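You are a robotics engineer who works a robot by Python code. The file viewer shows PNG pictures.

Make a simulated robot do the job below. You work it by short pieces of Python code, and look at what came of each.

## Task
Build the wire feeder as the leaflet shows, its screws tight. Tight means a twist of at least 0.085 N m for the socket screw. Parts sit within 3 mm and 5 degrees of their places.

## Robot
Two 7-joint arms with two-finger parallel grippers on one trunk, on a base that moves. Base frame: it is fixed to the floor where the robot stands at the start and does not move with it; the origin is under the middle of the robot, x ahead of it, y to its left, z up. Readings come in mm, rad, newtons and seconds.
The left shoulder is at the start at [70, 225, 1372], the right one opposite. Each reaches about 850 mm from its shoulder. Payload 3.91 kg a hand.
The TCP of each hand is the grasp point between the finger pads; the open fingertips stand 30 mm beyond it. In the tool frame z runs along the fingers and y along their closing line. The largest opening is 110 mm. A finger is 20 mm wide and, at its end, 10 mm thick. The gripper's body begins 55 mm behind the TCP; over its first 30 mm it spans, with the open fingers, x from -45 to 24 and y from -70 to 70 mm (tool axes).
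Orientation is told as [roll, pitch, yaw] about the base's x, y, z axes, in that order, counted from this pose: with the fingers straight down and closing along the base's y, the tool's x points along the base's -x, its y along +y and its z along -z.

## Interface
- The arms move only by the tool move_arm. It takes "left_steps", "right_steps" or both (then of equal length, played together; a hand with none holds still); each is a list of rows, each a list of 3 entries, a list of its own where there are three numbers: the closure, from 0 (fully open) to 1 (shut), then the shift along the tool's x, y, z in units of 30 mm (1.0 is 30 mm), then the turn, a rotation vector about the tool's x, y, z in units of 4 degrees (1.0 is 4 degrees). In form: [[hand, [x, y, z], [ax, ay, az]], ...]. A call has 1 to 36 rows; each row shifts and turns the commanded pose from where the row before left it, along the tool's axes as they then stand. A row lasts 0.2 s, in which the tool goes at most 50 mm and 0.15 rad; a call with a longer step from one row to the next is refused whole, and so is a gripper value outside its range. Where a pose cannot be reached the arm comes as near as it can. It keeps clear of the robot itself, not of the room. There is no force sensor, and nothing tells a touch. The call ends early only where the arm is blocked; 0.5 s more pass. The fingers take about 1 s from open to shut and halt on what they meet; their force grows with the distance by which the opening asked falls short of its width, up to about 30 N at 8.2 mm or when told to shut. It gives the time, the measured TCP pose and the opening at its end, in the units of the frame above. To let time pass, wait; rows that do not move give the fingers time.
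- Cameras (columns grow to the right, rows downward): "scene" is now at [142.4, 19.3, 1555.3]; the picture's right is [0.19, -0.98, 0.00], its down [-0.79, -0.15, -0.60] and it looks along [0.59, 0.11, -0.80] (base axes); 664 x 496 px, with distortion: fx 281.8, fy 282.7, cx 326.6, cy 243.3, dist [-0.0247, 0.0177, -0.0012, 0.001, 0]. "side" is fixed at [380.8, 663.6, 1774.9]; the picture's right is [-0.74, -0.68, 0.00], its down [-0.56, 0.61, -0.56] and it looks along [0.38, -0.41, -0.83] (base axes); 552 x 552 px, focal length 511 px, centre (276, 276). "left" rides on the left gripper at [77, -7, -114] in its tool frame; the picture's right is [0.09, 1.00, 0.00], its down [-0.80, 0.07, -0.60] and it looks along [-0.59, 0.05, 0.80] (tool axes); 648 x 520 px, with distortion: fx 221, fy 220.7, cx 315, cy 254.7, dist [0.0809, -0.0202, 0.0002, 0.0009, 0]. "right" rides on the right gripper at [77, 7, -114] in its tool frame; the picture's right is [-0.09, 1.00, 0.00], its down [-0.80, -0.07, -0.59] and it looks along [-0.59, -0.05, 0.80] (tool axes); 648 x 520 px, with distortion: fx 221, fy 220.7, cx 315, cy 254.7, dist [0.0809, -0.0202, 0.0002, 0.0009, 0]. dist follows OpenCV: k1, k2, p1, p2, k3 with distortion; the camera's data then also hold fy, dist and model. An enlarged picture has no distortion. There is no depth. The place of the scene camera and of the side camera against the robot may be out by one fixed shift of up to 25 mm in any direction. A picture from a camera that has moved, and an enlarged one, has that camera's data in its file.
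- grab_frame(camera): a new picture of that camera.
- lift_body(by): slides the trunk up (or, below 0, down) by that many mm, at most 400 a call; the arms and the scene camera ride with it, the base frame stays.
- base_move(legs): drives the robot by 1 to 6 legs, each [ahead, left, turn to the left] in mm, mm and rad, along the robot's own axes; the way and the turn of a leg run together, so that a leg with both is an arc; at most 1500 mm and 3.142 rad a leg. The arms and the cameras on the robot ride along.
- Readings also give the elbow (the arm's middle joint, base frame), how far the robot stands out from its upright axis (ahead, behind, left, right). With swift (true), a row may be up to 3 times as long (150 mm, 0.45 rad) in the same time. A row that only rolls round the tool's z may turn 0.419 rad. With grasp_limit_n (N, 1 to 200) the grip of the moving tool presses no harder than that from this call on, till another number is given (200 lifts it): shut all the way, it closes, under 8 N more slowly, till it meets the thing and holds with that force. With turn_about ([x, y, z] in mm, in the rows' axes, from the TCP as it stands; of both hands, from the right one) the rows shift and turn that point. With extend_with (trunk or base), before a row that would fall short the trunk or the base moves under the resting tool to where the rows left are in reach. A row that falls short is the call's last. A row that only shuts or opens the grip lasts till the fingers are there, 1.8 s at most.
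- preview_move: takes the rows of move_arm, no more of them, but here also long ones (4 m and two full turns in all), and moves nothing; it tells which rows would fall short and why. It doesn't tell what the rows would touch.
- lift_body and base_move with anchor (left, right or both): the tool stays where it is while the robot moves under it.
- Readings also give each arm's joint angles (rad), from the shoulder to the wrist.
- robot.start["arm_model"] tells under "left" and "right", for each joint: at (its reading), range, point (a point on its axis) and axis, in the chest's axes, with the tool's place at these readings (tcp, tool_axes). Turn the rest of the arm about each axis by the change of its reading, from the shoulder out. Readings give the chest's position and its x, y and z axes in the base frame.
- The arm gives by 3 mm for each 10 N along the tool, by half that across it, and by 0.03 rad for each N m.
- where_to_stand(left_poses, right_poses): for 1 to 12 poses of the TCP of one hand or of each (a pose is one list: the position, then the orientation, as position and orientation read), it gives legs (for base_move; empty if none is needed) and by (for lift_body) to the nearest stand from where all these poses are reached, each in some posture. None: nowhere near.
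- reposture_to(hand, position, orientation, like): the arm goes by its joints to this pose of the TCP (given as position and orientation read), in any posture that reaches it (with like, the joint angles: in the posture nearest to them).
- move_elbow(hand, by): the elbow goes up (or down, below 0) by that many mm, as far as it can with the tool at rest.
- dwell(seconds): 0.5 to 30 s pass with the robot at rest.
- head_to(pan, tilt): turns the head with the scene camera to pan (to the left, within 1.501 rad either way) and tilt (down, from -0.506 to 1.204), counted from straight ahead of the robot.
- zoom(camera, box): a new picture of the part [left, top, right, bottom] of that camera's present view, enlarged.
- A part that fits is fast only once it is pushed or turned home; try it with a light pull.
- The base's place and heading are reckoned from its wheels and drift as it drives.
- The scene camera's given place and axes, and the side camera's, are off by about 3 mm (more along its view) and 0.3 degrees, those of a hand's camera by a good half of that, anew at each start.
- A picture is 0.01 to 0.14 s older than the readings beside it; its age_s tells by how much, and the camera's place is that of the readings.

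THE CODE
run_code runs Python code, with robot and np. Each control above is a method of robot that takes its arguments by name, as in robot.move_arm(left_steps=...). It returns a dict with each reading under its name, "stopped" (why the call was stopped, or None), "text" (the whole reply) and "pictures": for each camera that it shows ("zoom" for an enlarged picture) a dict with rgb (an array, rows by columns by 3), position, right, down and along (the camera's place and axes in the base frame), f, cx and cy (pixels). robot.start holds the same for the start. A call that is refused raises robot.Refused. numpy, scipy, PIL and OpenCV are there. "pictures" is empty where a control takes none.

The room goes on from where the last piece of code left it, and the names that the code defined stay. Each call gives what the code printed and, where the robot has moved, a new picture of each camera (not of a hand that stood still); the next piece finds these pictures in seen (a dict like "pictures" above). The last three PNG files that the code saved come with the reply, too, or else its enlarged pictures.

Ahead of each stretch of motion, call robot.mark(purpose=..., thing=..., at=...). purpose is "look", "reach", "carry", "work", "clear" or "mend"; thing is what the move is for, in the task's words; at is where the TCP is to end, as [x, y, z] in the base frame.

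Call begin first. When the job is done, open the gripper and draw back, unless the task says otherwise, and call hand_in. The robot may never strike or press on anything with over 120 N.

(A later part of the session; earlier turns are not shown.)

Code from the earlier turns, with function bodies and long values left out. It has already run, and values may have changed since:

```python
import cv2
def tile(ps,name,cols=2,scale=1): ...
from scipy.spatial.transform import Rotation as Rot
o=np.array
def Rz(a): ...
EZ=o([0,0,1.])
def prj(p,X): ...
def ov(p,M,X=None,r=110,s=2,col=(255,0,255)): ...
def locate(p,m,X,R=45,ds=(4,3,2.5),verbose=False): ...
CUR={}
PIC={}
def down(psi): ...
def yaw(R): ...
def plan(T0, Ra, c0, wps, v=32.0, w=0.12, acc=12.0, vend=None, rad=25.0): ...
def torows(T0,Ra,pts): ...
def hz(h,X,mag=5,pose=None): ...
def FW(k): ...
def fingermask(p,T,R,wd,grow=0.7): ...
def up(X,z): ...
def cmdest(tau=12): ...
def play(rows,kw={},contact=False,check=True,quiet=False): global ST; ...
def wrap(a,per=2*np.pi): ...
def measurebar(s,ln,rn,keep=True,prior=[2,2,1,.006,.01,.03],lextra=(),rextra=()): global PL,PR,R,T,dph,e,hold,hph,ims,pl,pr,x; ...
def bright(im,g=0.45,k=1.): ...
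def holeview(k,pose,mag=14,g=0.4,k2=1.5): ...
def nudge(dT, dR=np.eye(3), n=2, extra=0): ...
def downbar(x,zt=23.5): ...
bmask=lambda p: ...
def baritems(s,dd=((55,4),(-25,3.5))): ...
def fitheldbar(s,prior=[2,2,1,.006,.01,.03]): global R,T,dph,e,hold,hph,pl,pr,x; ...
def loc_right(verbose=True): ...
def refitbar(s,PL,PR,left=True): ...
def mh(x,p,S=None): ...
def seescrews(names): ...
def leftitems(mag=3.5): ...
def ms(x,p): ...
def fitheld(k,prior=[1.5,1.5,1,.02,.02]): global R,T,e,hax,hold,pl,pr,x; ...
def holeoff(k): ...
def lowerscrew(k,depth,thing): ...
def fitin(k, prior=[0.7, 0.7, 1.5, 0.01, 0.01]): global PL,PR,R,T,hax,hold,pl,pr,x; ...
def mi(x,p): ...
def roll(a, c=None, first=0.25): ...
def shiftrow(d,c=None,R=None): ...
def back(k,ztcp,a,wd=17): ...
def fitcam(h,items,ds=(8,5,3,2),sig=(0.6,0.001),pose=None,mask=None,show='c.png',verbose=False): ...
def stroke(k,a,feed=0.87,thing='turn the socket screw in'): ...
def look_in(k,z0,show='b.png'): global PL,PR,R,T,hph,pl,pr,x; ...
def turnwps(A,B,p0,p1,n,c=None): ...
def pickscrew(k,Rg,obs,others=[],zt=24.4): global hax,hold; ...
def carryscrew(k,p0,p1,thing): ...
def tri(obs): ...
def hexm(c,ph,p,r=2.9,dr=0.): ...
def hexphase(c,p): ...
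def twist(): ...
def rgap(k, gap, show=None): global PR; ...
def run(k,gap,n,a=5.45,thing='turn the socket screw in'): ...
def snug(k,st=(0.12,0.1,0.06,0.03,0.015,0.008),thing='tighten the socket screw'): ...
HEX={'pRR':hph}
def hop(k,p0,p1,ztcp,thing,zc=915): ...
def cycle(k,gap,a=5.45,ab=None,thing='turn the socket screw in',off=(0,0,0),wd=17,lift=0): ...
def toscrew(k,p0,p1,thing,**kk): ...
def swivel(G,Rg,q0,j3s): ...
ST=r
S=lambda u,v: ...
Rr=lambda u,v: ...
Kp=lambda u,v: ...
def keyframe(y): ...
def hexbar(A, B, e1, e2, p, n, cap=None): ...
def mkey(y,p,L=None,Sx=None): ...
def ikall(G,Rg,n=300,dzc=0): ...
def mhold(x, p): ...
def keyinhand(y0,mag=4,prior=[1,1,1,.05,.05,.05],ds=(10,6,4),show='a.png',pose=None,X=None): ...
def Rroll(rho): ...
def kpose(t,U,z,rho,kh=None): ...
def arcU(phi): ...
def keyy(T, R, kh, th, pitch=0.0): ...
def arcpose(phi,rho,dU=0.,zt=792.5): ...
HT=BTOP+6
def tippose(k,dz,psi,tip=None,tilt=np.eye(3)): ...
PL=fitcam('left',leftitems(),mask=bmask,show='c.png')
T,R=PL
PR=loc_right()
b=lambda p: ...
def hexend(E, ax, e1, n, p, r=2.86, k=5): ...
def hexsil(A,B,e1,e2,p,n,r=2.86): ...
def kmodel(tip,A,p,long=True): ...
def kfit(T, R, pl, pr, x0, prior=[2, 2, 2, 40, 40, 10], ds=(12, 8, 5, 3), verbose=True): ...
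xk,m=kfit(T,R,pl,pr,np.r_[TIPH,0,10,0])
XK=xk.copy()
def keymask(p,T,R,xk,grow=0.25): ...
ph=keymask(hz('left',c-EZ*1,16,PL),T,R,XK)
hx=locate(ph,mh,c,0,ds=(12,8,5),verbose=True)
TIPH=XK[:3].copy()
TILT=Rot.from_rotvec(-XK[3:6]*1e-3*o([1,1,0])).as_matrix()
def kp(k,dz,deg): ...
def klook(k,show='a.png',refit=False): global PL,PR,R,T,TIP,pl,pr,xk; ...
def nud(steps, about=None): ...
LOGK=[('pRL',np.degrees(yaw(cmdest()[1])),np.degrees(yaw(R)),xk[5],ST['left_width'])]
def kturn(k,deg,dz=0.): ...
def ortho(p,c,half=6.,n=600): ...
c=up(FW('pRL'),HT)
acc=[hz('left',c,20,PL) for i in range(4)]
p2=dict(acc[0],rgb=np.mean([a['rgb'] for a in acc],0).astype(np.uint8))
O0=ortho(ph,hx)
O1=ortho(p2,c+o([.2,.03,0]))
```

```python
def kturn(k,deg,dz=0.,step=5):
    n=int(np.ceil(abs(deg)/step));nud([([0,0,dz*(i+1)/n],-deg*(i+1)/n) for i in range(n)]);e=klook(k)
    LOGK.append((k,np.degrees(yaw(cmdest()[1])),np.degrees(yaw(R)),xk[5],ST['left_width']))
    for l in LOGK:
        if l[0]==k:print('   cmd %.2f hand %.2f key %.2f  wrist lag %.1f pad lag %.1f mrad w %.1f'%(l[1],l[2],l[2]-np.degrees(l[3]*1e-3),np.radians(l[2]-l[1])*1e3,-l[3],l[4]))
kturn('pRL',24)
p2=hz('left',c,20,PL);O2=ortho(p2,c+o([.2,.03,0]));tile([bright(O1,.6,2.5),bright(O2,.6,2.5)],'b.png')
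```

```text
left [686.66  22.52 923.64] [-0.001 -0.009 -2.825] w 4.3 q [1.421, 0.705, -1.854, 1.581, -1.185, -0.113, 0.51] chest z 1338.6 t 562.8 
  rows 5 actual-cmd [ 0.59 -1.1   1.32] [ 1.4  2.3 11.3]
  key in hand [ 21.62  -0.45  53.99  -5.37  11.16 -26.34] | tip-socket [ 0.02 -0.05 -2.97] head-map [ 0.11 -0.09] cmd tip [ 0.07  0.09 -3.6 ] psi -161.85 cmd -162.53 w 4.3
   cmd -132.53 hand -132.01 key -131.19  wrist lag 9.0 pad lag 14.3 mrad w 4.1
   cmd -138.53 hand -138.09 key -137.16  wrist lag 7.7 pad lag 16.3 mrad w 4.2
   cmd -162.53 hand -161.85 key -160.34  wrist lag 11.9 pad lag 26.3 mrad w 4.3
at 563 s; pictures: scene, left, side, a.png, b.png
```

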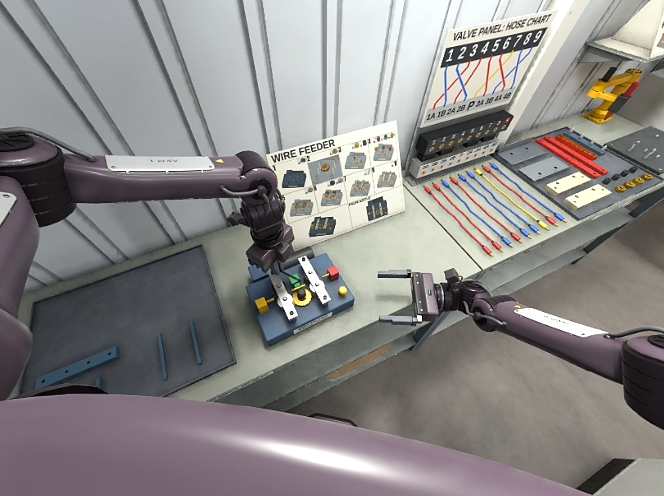

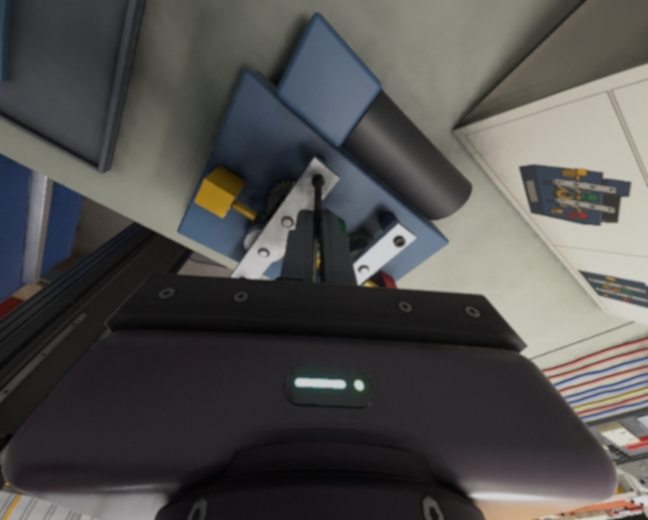

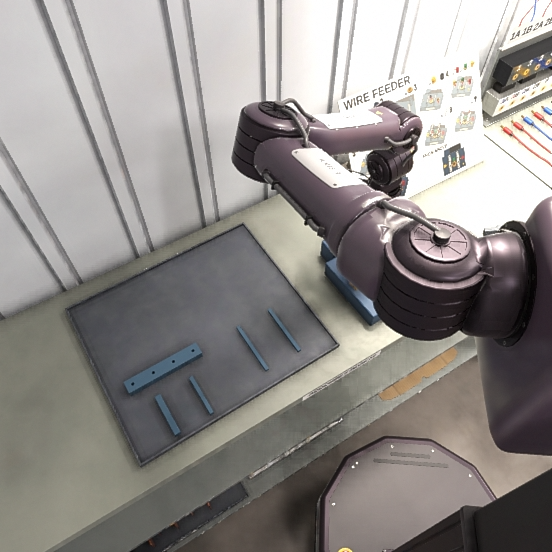

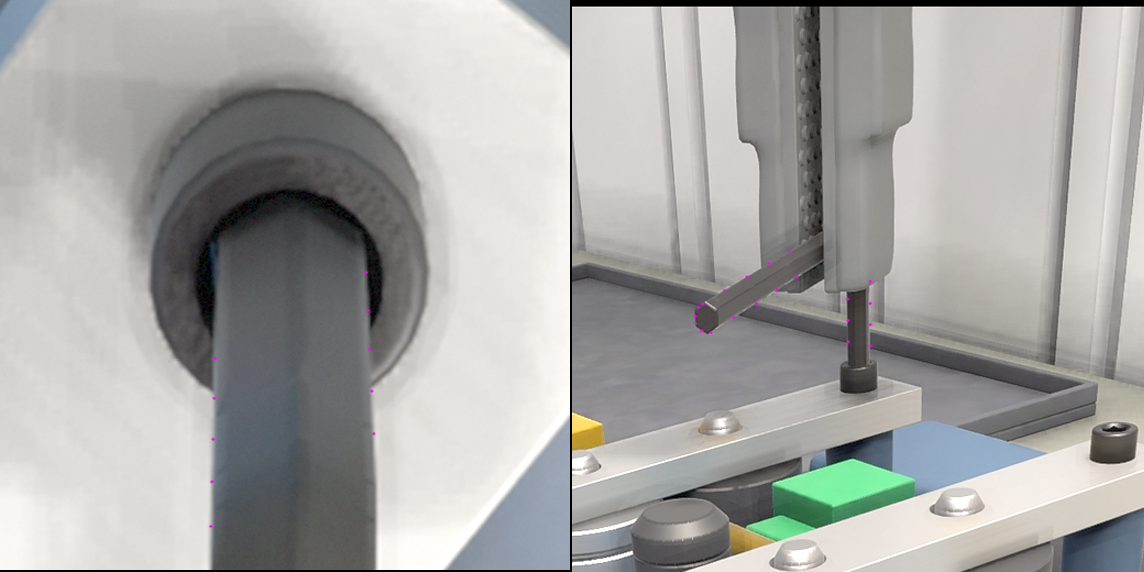

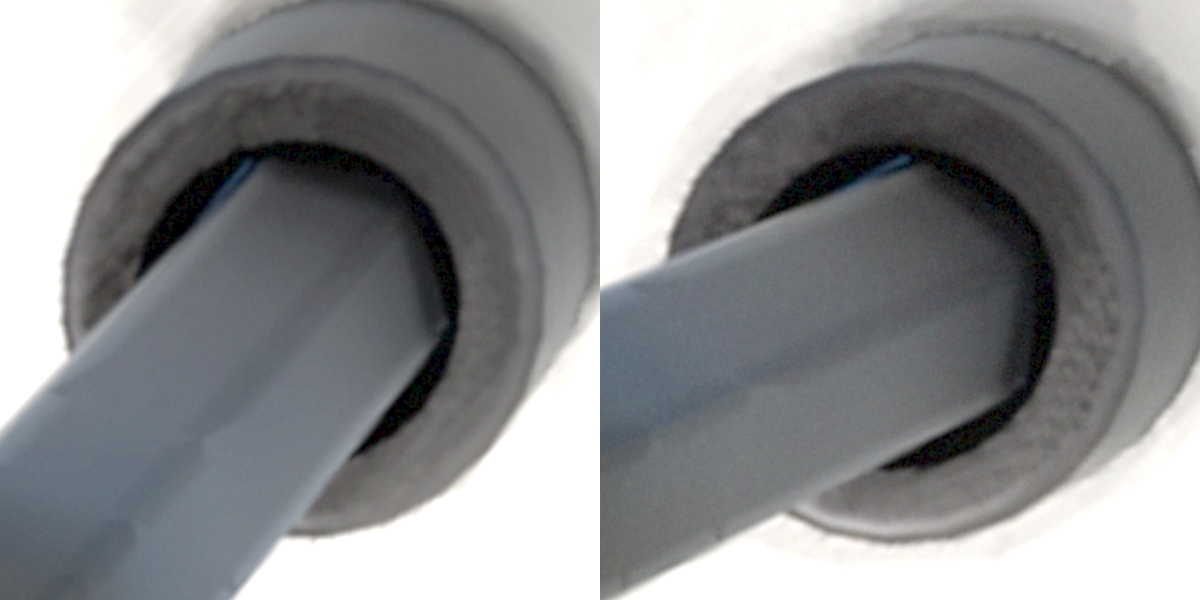

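```python
def knext(k,deg,hov=4.,lift=15):
    T0,Ra=cmdest();pv=T0+Ra@XK[:3];Q=Rz(np.radians(4.5));Tb=pv+Q@(T0-pv);Rb=Q@Ra
    G,R1=kp(k,hov,deg);robot.mark(purpose='carry',thing='hex key to the next socket screw',at=G.tolist())
    Qh=Rz(np.radians(2.5));pts=[(pv+Qh@(T0-pv),Qh@Ra,1.),(Tb+EZ*0.6,Rb,1.),(Tb+EZ*3,Rb,1.)]
    pts+=plan(Tb+EZ*3,Rb,1.,[(Tb+EZ*(lift+4),None,None),(G+EZ*(lift-hov),R1,None),(G,None,None)],v=30,acc=10,vend=5,rad=[12,12],w=0.14)
    z=[(a+b@XK[:3]-up(FW(k),HT)).round(1).tolist() for a,b,_ in pts];print(z)
    play(torows(T0,Ra,pts))
def khover(k):
    global ph,hx
    e=klook(k);c=up(FW(k),HT);ph=keymask(hz('left',c-EZ,16,PL),T,R,xk);hx=locate(ph,mh,c,0,ds=(12,8,5))
    q=dict(ph,rgb=bright(ph['rgb'],.5,2.));tile([ov(q,mh(hx,ph)[:1],X=c,r=160,s=2.1),ov(q,hexm(hx,HEX[k],ph),X=c,r=160,s=2.1)],'b.png');return e
knext('pRR',-141,hov=6)
e=khover('pRR')
```

```text
[[20.8, 87.6, -3.6], [20.8, 87.6, -3.0], [20.8, 87.6, -0.6], [20.8, 87.6, 6.4], [18.6, 77.7, 15.3], [13.3, 55.1, 15.3], [8.3, 34.3, 15.2], [4.3, 17.8, 15.1], [1.3, 5.5, 14.6], [0.0, -0.0, 10.0], [0.0, -0.0, 6.0]]
left [668.15 -71.43 933.45] [-0.001 -0.01  -2.46 ] w 4.1 q [1.384, 0.401, -1.765, 1.225, -1.25, -0.068, 0.834] chest z 1344.7 t 565.3 
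  rows 11 actual-cmd [-0.62 -0.39  1.01] [1.6 1.8 1.4]
  key in hand [21.6   0.27 53.63 -8.1  10.12  0.83] | tip-socket [-1.66 -0.85  6.77] head-map [0.19 0.14] cmd tip [-0.27 -0.11  6.48] psi -140.88 cmd -141.01 w 4.1
at 565 s; pictures: scene, left, side, a.png, b.png
```

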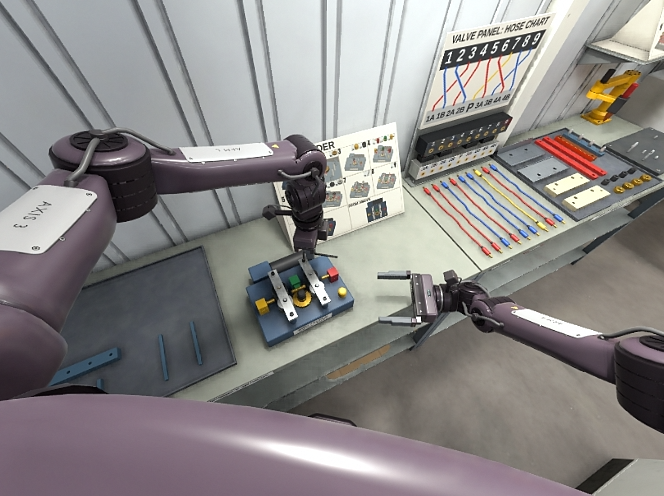

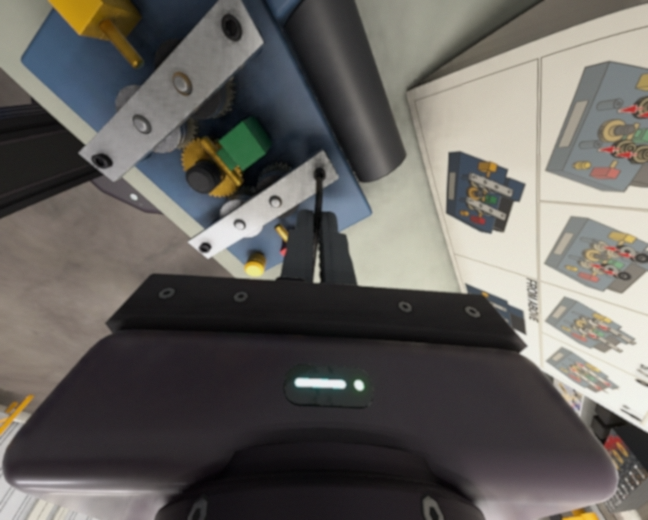

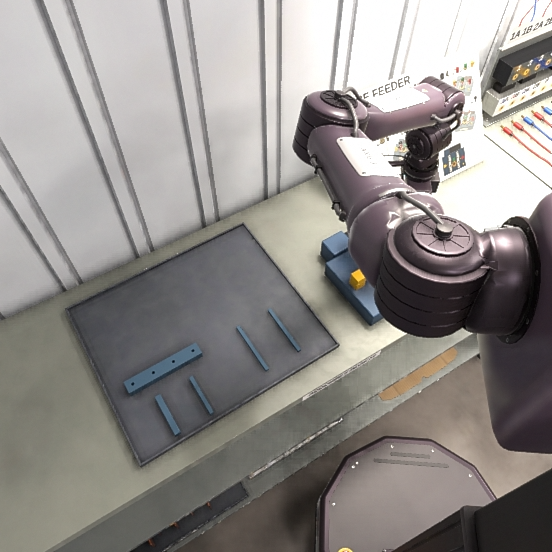

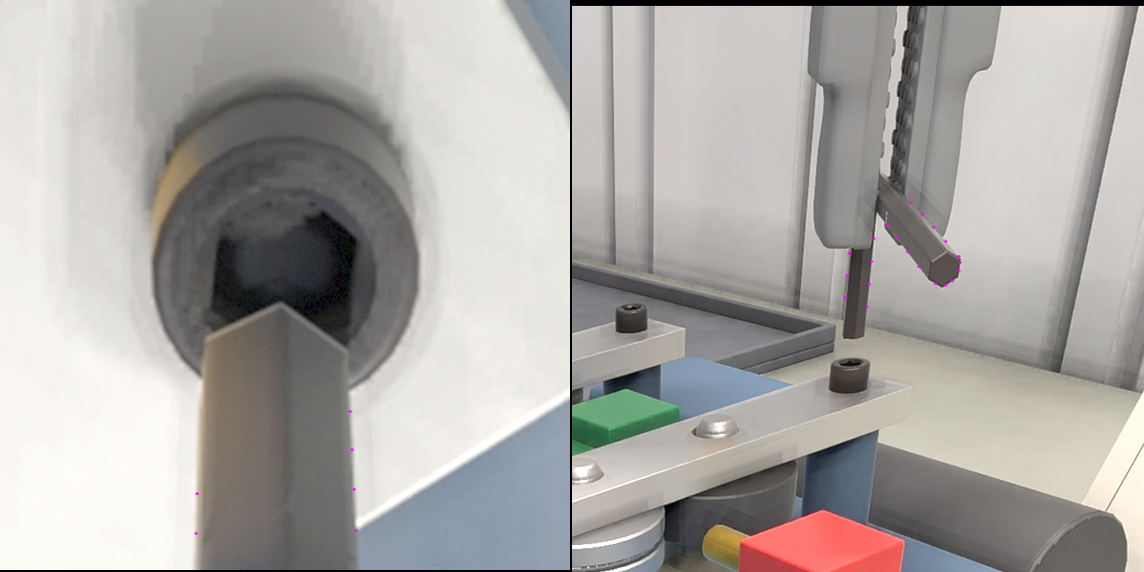

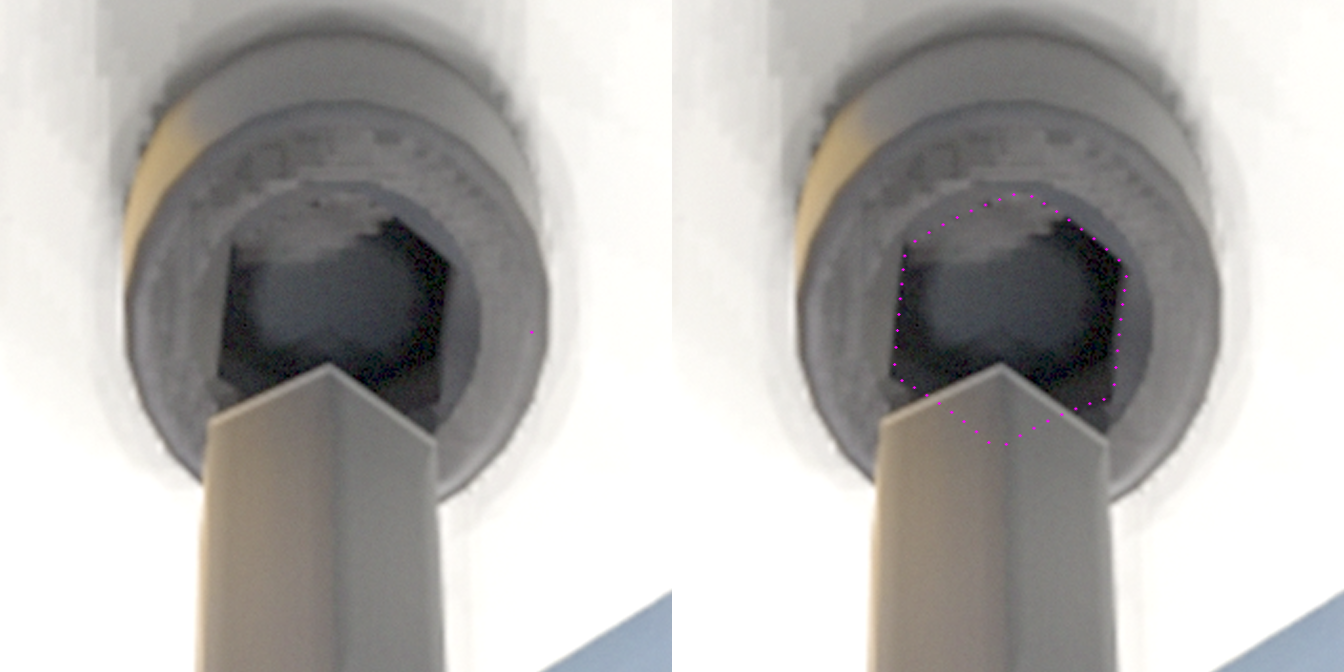

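```python
def krefit(k):
    global XK,TIPH,TILT
    tp=T+R@xk[:3];a=hz('left',tp-R[:,2]*4,10,PL);b_=fingermask(hz('right',tp+EZ*17,np.linalg.norm(tp-PIC['right']['position'])/75,PR),T,R,5.,grow=1.2)
    XK,_=kfit(T,R,a,b_,xk,prior=[1,1,1,15,15,10]);TIPH=XK[:3].copy();TILT=Rot.from_rotvec(-XK[3:6]*1e-3*o([1,1,0])).as_matrix()
    Cc,Rc=cmdest();err=T+R@TIPH-(Cc+Rc@TIPH);print('  tip-socket',(T+R@TIPH-hx).round(2),'actual-cmd',err.round(2));return err
def kin(k,deg,err,share=0.4,rad=0.65,z1=-1.3,z2=-2.0):
    T0,Ra=cmdest();c=hx-err*share*o([1,1,0.5]);h0=(T0+Ra@TIPH-c)[2]
    def P(dx,dz,dd):
        Rr=down(np.radians(deg+dd))@TILT;return (c+np.r_[dx,dz]-Rr@TIPH,Rr,1.)
    pts=[P([0,0],max(h0*0.45,1.5),0.5),P([0,0],0.2,0.5),P([0,0],z1,0.5)]
    a0=np.arctan2(-err[1],-err[0])
    for i in range(6):
        a=a0-i*np.pi*2/5;pts.append(P(rad*o([np.cos(a),np.sin(a)]),z1+(z2-z1)*i/6,0.5-i*0.3))
    pts.append(P([0,0],z2,-1.5))
    robot.mark(purpose='work',thing='socket screw (hex key into its socket)',at=pts[-1][0].tolist())
    play(torows(T0,Ra,pts),contact=True);return klook(k)
err=krefit('pRR')
e=kin('pRR',-141.5,err)
```

```text
fit [ 21.8    0.29  53.96 -12.67   7.15  -1.22] inl 86/129 med 0.24
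  tip-socket [-1.5  -0.73  6.44] actual-cmd [-1.4  -0.3  -0.02]
left [668.66 -71.64 924.63] [-0.017 -0.006 -2.491] w 4.1 q [1.374, 0.377, -1.778, 1.178, -1.246, -0.051, 0.782] chest z 1344.7 t 567.7 
  rows 10 actual-cmd [-0.71 -1.05  0.69] [3.5 1.7 4.3]
  key in hand [21.84 -0.04 53.63 -0.05 12.63 -0.39] | tip-socket [ 0.08 -0.09 -1.63] head-map [0.18 0.19] cmd tip [ 0.75  0.25 -2.  ] psi -142.71 cmd -143.00 w 4.1
at 568 s; pictures: scene, left, side, a.png
```

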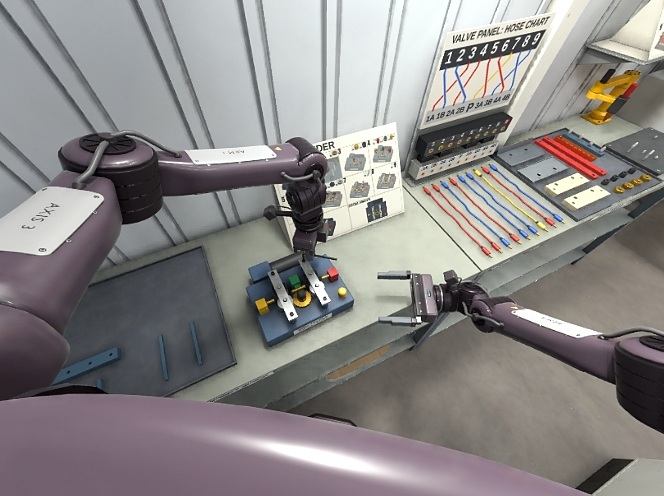

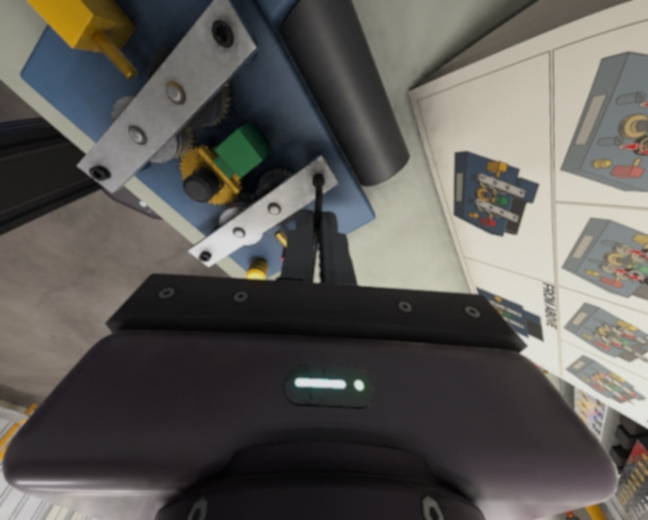

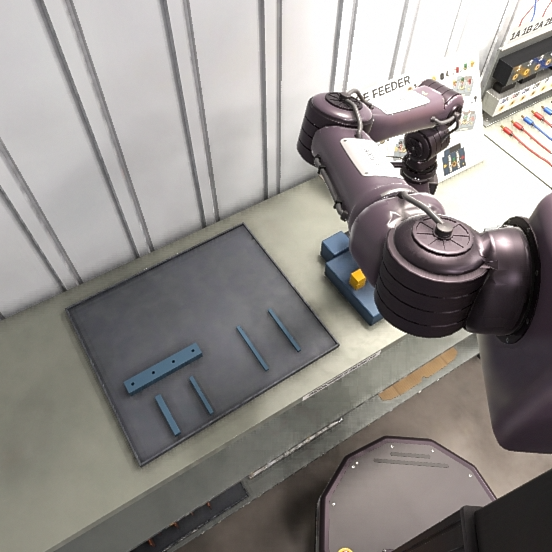

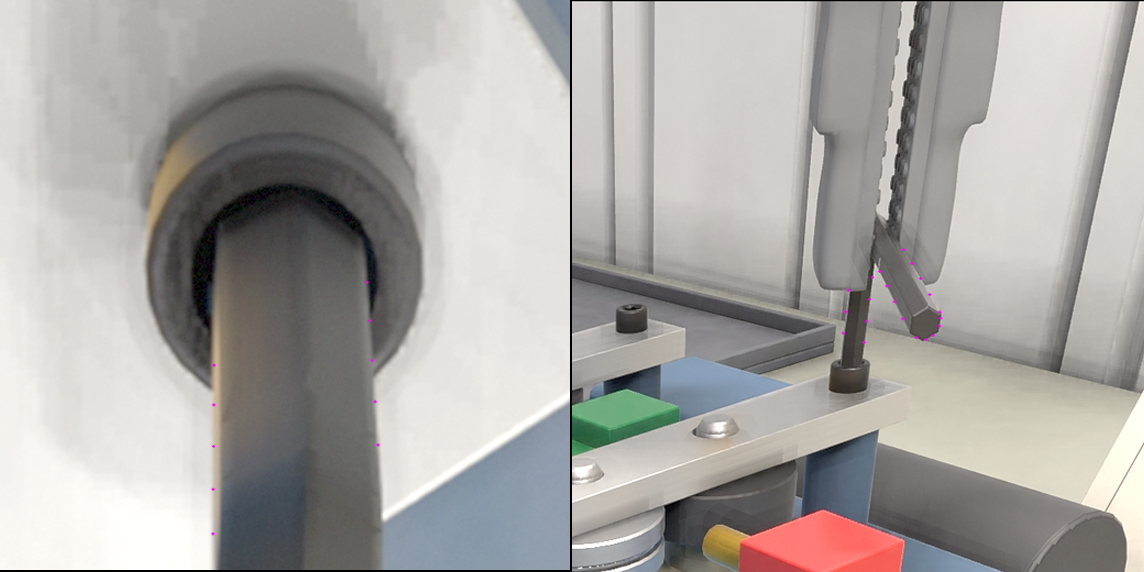

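```python
def kclose(k,name='b.png'):
    c=up(FW(k),HT);a=hz('right',c,np.linalg.norm(c-PIC['right']['position'])/18,PR);b_=hz('left',c,20,PL)
    tile([cv2.resize(bright(a['rgb'],.6,1.6),(748,600)),bright(ortho(b_,c+o([.15,.1,0])),.6,2.5)],name)
kclose('pRR')
```

```text
at 568 s; pictures: b.png
```

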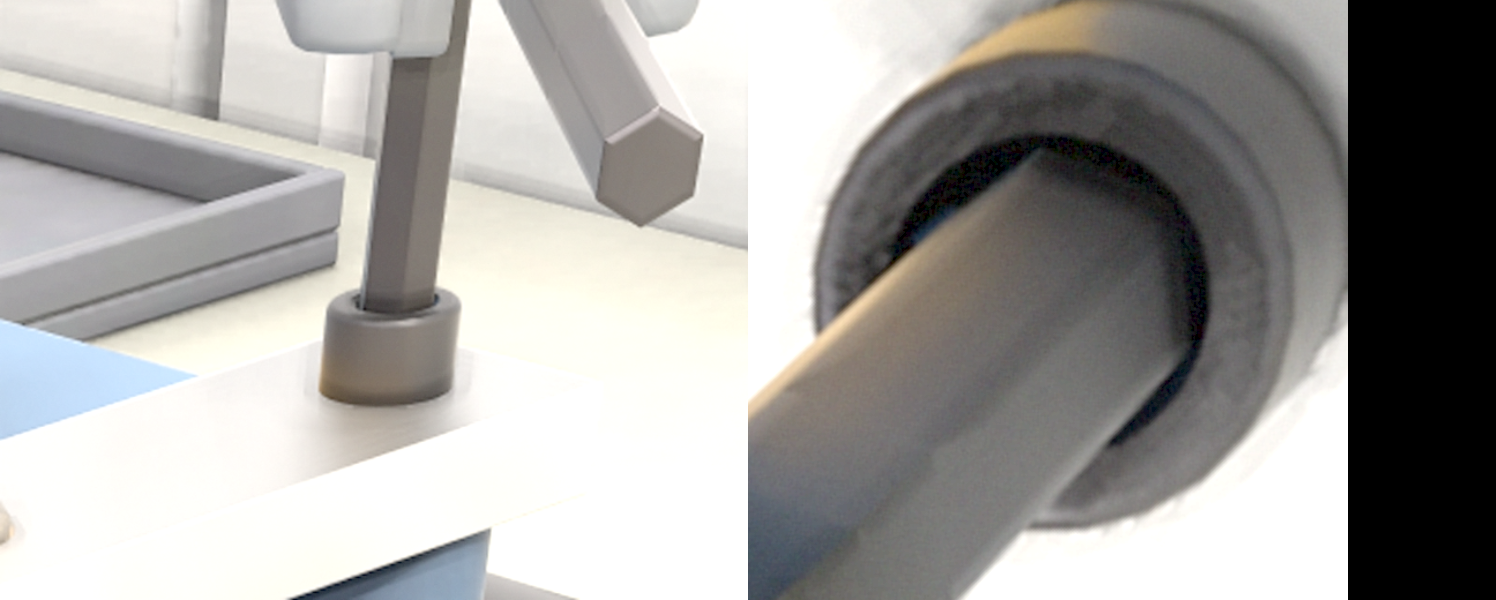

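```python
XK=o([21.75,0.,53.95,0,8,0]);TIPH=XK[:3].copy();TILT=Rot.from_rotvec([0,-8e-3,0]).as_matrix()
def ktight(k,d1,off=o([0,0.]),z=-3.6):
    T0,Ra=cmdest();d0=np.degrees(yaw(Ra));d0=d1+((d0-d1)%360);c=hx+np.r_[off,0];t0=T0+Ra@TIPH-c
    def P(t,deg):
        Rr=down(np.radians(deg))@TILT;return (c+t-Rr@TIPH,Rr,1.)
    n=int(np.ceil((d0-1-d1)/6));pts=[P(t0*0.4+EZ*z*0.6,d0),P(EZ*z,d0-1)]
    s=np.linspace(0,1,n+2)[1:];s=0.5*s+0.5*(3*s*s-2*s**3)
    pts+=[P(EZ*z,d0-1+(d1-d0+1)*f) for f in s]
    robot.mark(purpose='work',thing='socket screw (tighten with the hex key)',at=pts[-1][0].tolist())
    play(torows(T0,Ra,pts),contact=True);klook(k);klog(k)
def klog(k):
    LOGK.append((k,np.degrees(yaw(cmdest()[1])),np.degrees(yaw(R)),xk[5],ST['left_width']))
    for l in LOGK:print('  ',l[0],'cmd %.2f hand %.2f key %.2f  wrist lag %.1f pad lag %.1f mrad w %.1f'%(l[1],l[2],l[2]-np.degrees(l[3]*1e-3),wrap(np.radians(l[2]-l[1]),2*np.pi)*1e3,-l[3],l[4]))
ktight('pRR',-182,off=o([0.3,0.1]))
kclose('pRR')
```

```text
left [663.81 -57.78 922.73] [ 0.003 -0.003  3.11 ] w 4.3 q [1.433, 0.419, -1.888, 1.3, -1.169, -0.024, 0.188] chest z 1344.7 t 570.0 
  rows 10 actual-cmd [-0.86 -1.11  0.38] [-3.4 -5.1  3.1]
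  key in hand [ 21.59  -0.35  53.82   4.47   6.28 -20.44] | tip-socket [-0.25 -0.22 -3.56] head-map [-0.14 -0.01] cmd tip [ 0.49  0.23 -3.6 ] psi 178.26 cmd 178.00 w 4.3
   pRL cmd -132.53 hand -132.01 key -131.19  wrist lag 9.0 pad lag 14.3 mrad w 4.1
   pRL cmd -138.53 hand -138.09 key -137.16  wrist lag 7.7 pad lag 16.3 mrad w 4.2
   pRL cmd -162.53 hand -161.85 key -160.34  wrist lag 11.9 pad lag 26.3 mrad w 4.3
   pRR cmd 178.00 hand 178.26 key 179.43  wrist lag 4.6 pad lag 20.4 mrad w 4.3
at 570 s; pictures: scene, left, side, a.png, b.png
```

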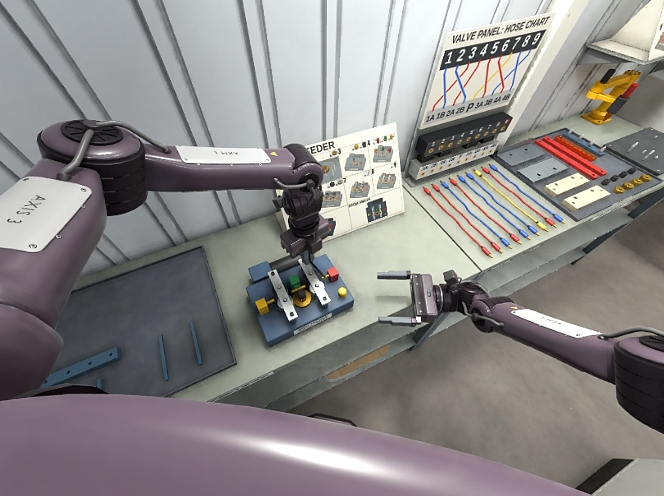

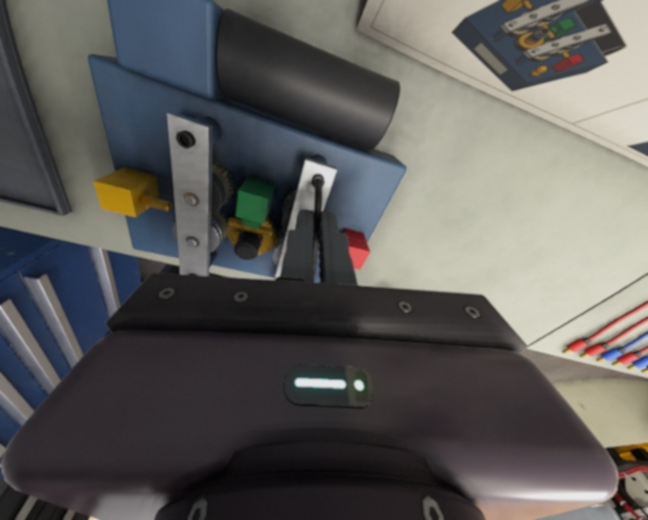

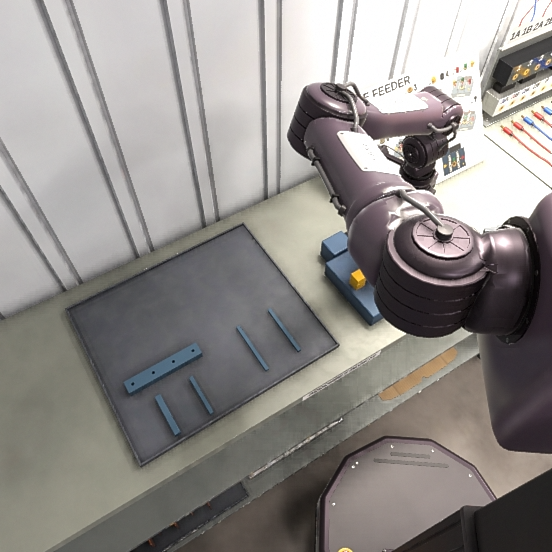

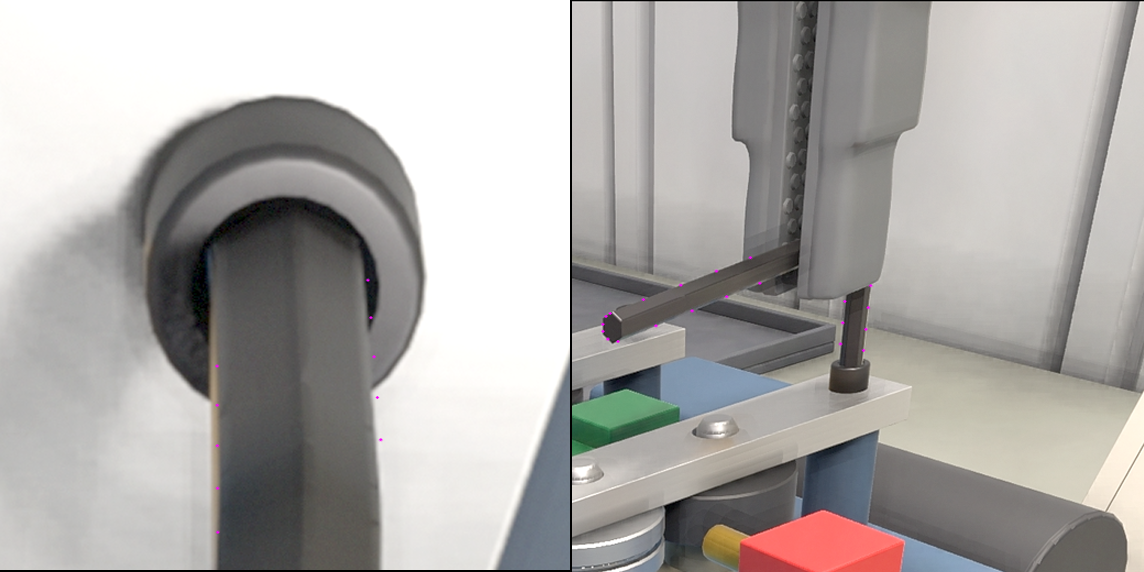

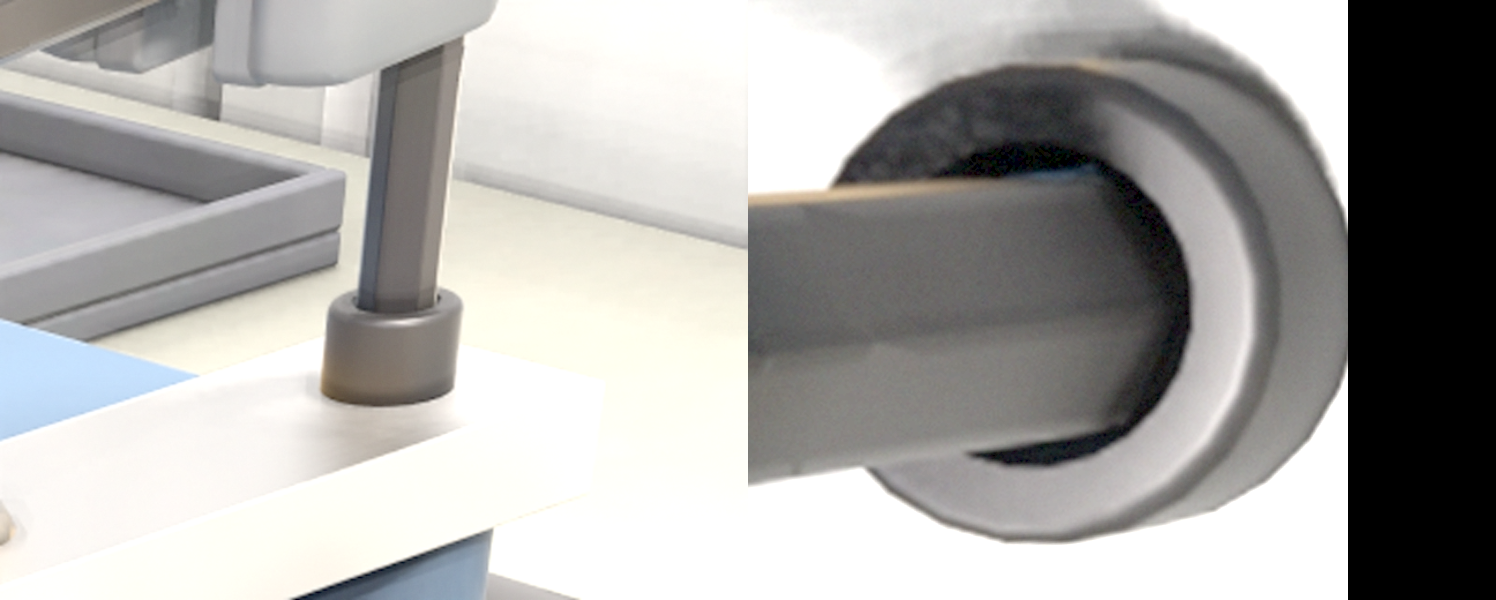

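```python
Tr,Rr=PR;print(Tr.round(1),Rr.round(2),ST['right_width'])
def boxd(P,lo,hi):
    q=(P-Tr)@Rr;return np.linalg.norm(np.maximum(np.maximum(lo-q,q-hi),0),axis=1).min()
for k,ds_ in(('pFR',range(-128,-171,-7)),('pFL',range(-94,-137,-7))):
    for dg in ds_:
        G,R1=kp(k,-3.6,dg);P=o([G+R1@o([x_,0,21]) for x_ in np.linspace(22,-71,20)])
        print(k,dg,[round(boxd(P,o(lo),o(hi))-3,1) for lo,hi in[([-12.5,55,-55],[12.5,72,30]),([-12.5,-72,-55],[12.5,-55,30]),([-45,-75,-150],[100,75,-55])]])
```

```text
[ 455.3 -151.9  878.1] [[ 0.08  0.71  0.7 ]
 [ 0.07 -0.71  0.7 ]
 [ 0.99 -0.   -0.1 ]] 109.5
pFR -128 [np.float64(67.7), np.float64(64.6), np.float64(119.6)]
pFR -135 [np.float64(76.7), np.float64(55.7), np.float64(118.9)]
pFR -142 [np.float64(86.8), np.float64(48.8), np.float64(119.6)]
pFR -149 [np.float64(97.6), np.float64(44.8), np.float64(121.6)]
pFR -156 [np.float64(108.7), np.float64(44.7), np.float64(124.9)]
pFR -163 [np.float64(119.6), np.float64(48.3), np.float64(129.6)]
pFR -170 [np.float64(128.8), np.float64(54.0), np.float64(135.4)]
pFL -94 [np.float64(146.2), np.float64(146.2), np.float64(217.7)]
pFL -101 [np.float64(143.5), np.float64(136.6), np.float64(210.8)]
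pFL -108 [np.float64(143.0), np.float64(128.2), np.float64(205.1)]
pFL -115 [np.float64(144.8), np.float64(121.3), np.float64(200.6)]
pFL -122 [np.float64(148.6), np.float64(116.3), np.float64(197.4)]
pFL -129 [np.float64(154.4), np.float64(113.5), np.float64(195.5)]
pFL -136 [np.float64(161.9), np.float64(113.0), np.float64(195.0)]
at 570 s; pictures: none, as the robot has not moved
```

```python
knext('pFR',-128,hov=6)
e=khover('pFR')
err=krefit('pFR')
```

```text
[[125.1, -29.3, -3.6], [125.1, -29.3, -3.0], [125.1, -29.3, -0.6], [125.1, -29.3, 6.7], [118.3, -27.6, 14.9], [101.7, -23.1, 15.3], [82.1, -18.1, 15.3], [62.1, -13.2, 15.2], [42.5, -8.8, 15.1], [26.0, -5.2, 15.1], [12.7, -2.5, 15.0], [4.7, -0.7, 14.3], [0.0, 0.0, 10.2], [0.0, 0.0, 6.0]]
left [547.45 -46.1  931.42] [-0.001 -0.009 -2.238] w 4.4 q [1.356, 0.353, -1.77, 1.553, -1.283, -0.197, 1.419] chest z 1344.2 t 573.1 
  rows 14 actual-cmd [-0.2  -0.95 -0.37] [-0.   1.1 -3.6]
  key in hand [21.79  0.23 54.88 -9.34  5.84  4.18] | tip-socket [-0.53 -0.41  5.06] head-map [0.21 0.15] cmd tip [-0.13 -0.24  5.85] psi -128.19 cmd -128.02 w 4.4
  fit [21.84  0.15 54.28 -6.43 10.24  5.77] inl 80/129 med 0.47
  tip-socket [-0.57 -0.28  5.66] actual-cmd [-0.39  0.09  0.15]
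at 573 s; pictures: scene, left, side, a.png, b.png
```

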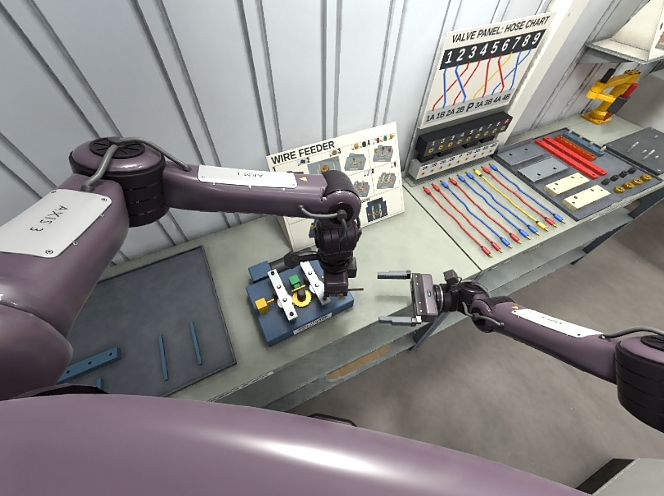

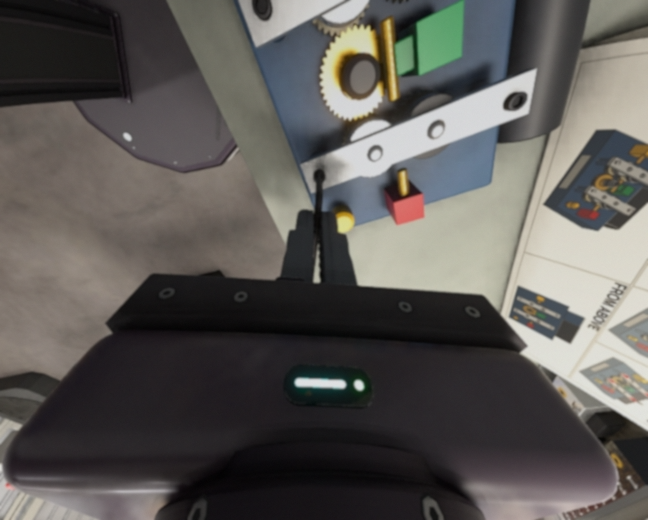

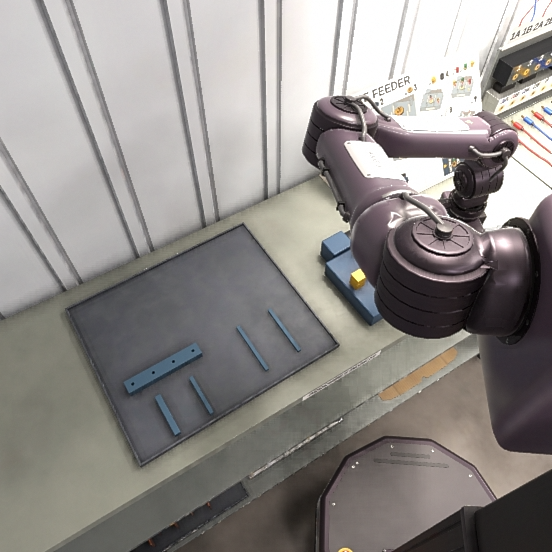

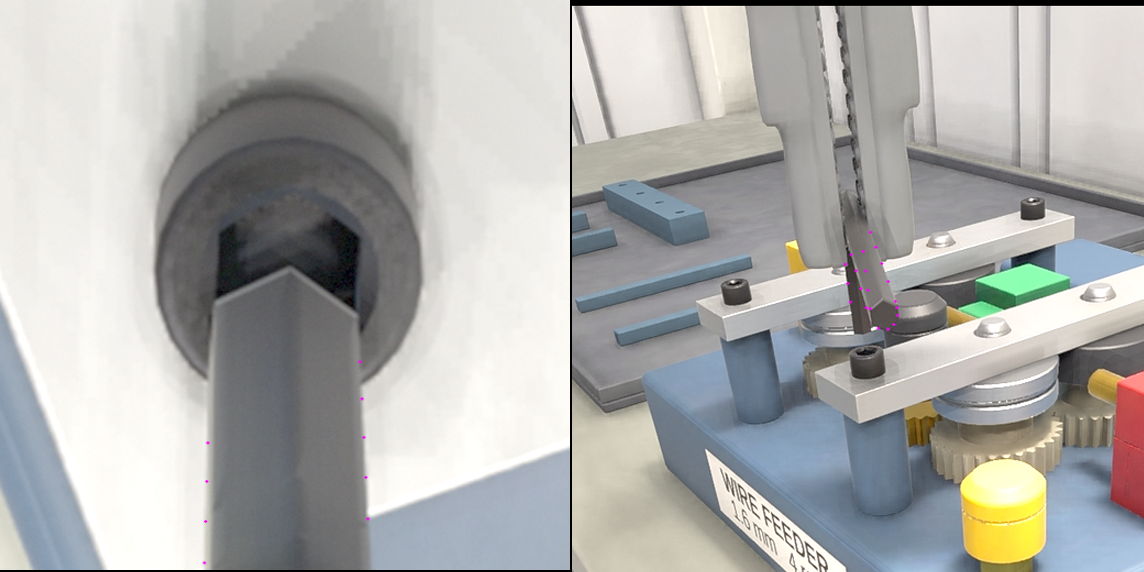

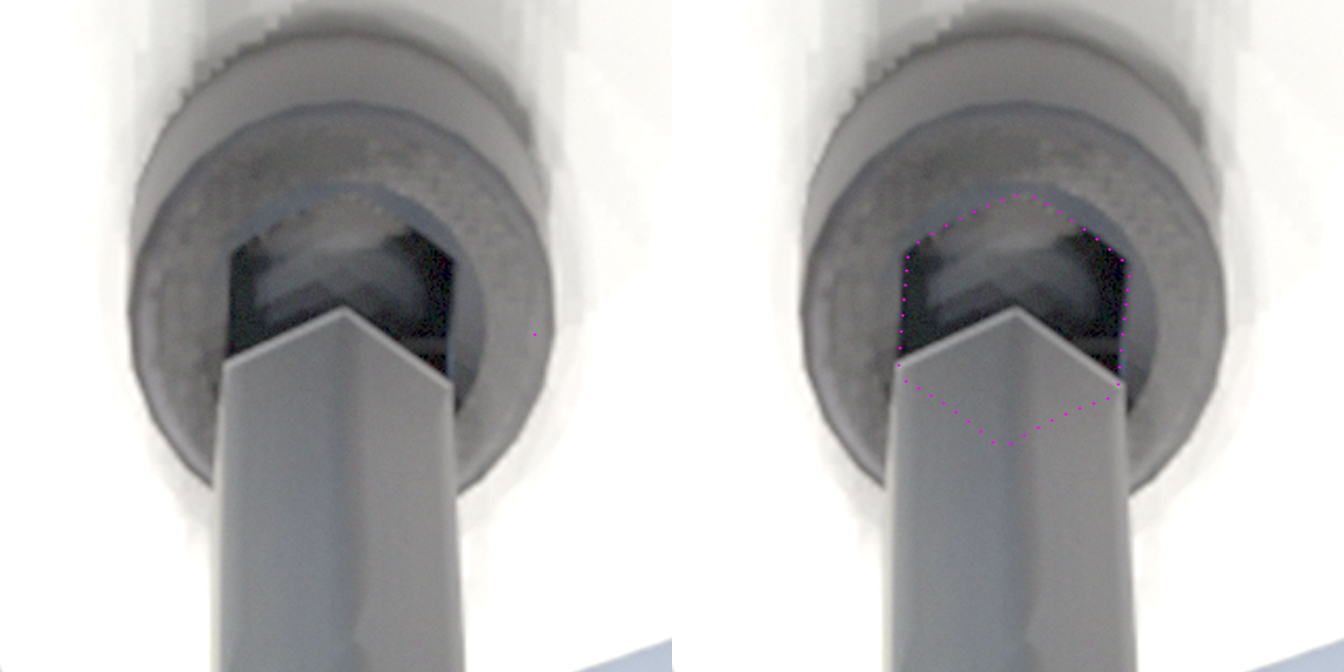

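```python
XK=o([21.8,0.1,54.0,0,8,0]);TIPH=XK[:3].copy();TILT=Rot.from_rotvec([0,-8e-3,0]).as_matrix()
e=kin('pFR',-126,err)
kclose('pFR')
```

```text
left [547.34 -45.72 923.53] [-0.    -0.005 -2.223] w 4.3 q [1.34, 0.347, -1.777, 1.536, -1.271, -0.209, 1.422] chest z 1344.2 t 575.5 
  rows 10 actual-cmd [-0.85 -0.81 -0.43] [ 2.6 -1.7  2.5]
  key in hand [ 21.75   0.74  54.   -21.28  18.43   4.54] | tip-socket [-0.05 -0.09 -2.07] head-map [0.21 0.14] cmd tip [ 0.38  0.08 -2.03] psi -127.33 cmd -127.50 w 4.3
at 576 s; pictures: scene, left, side, a.png, b.png
```

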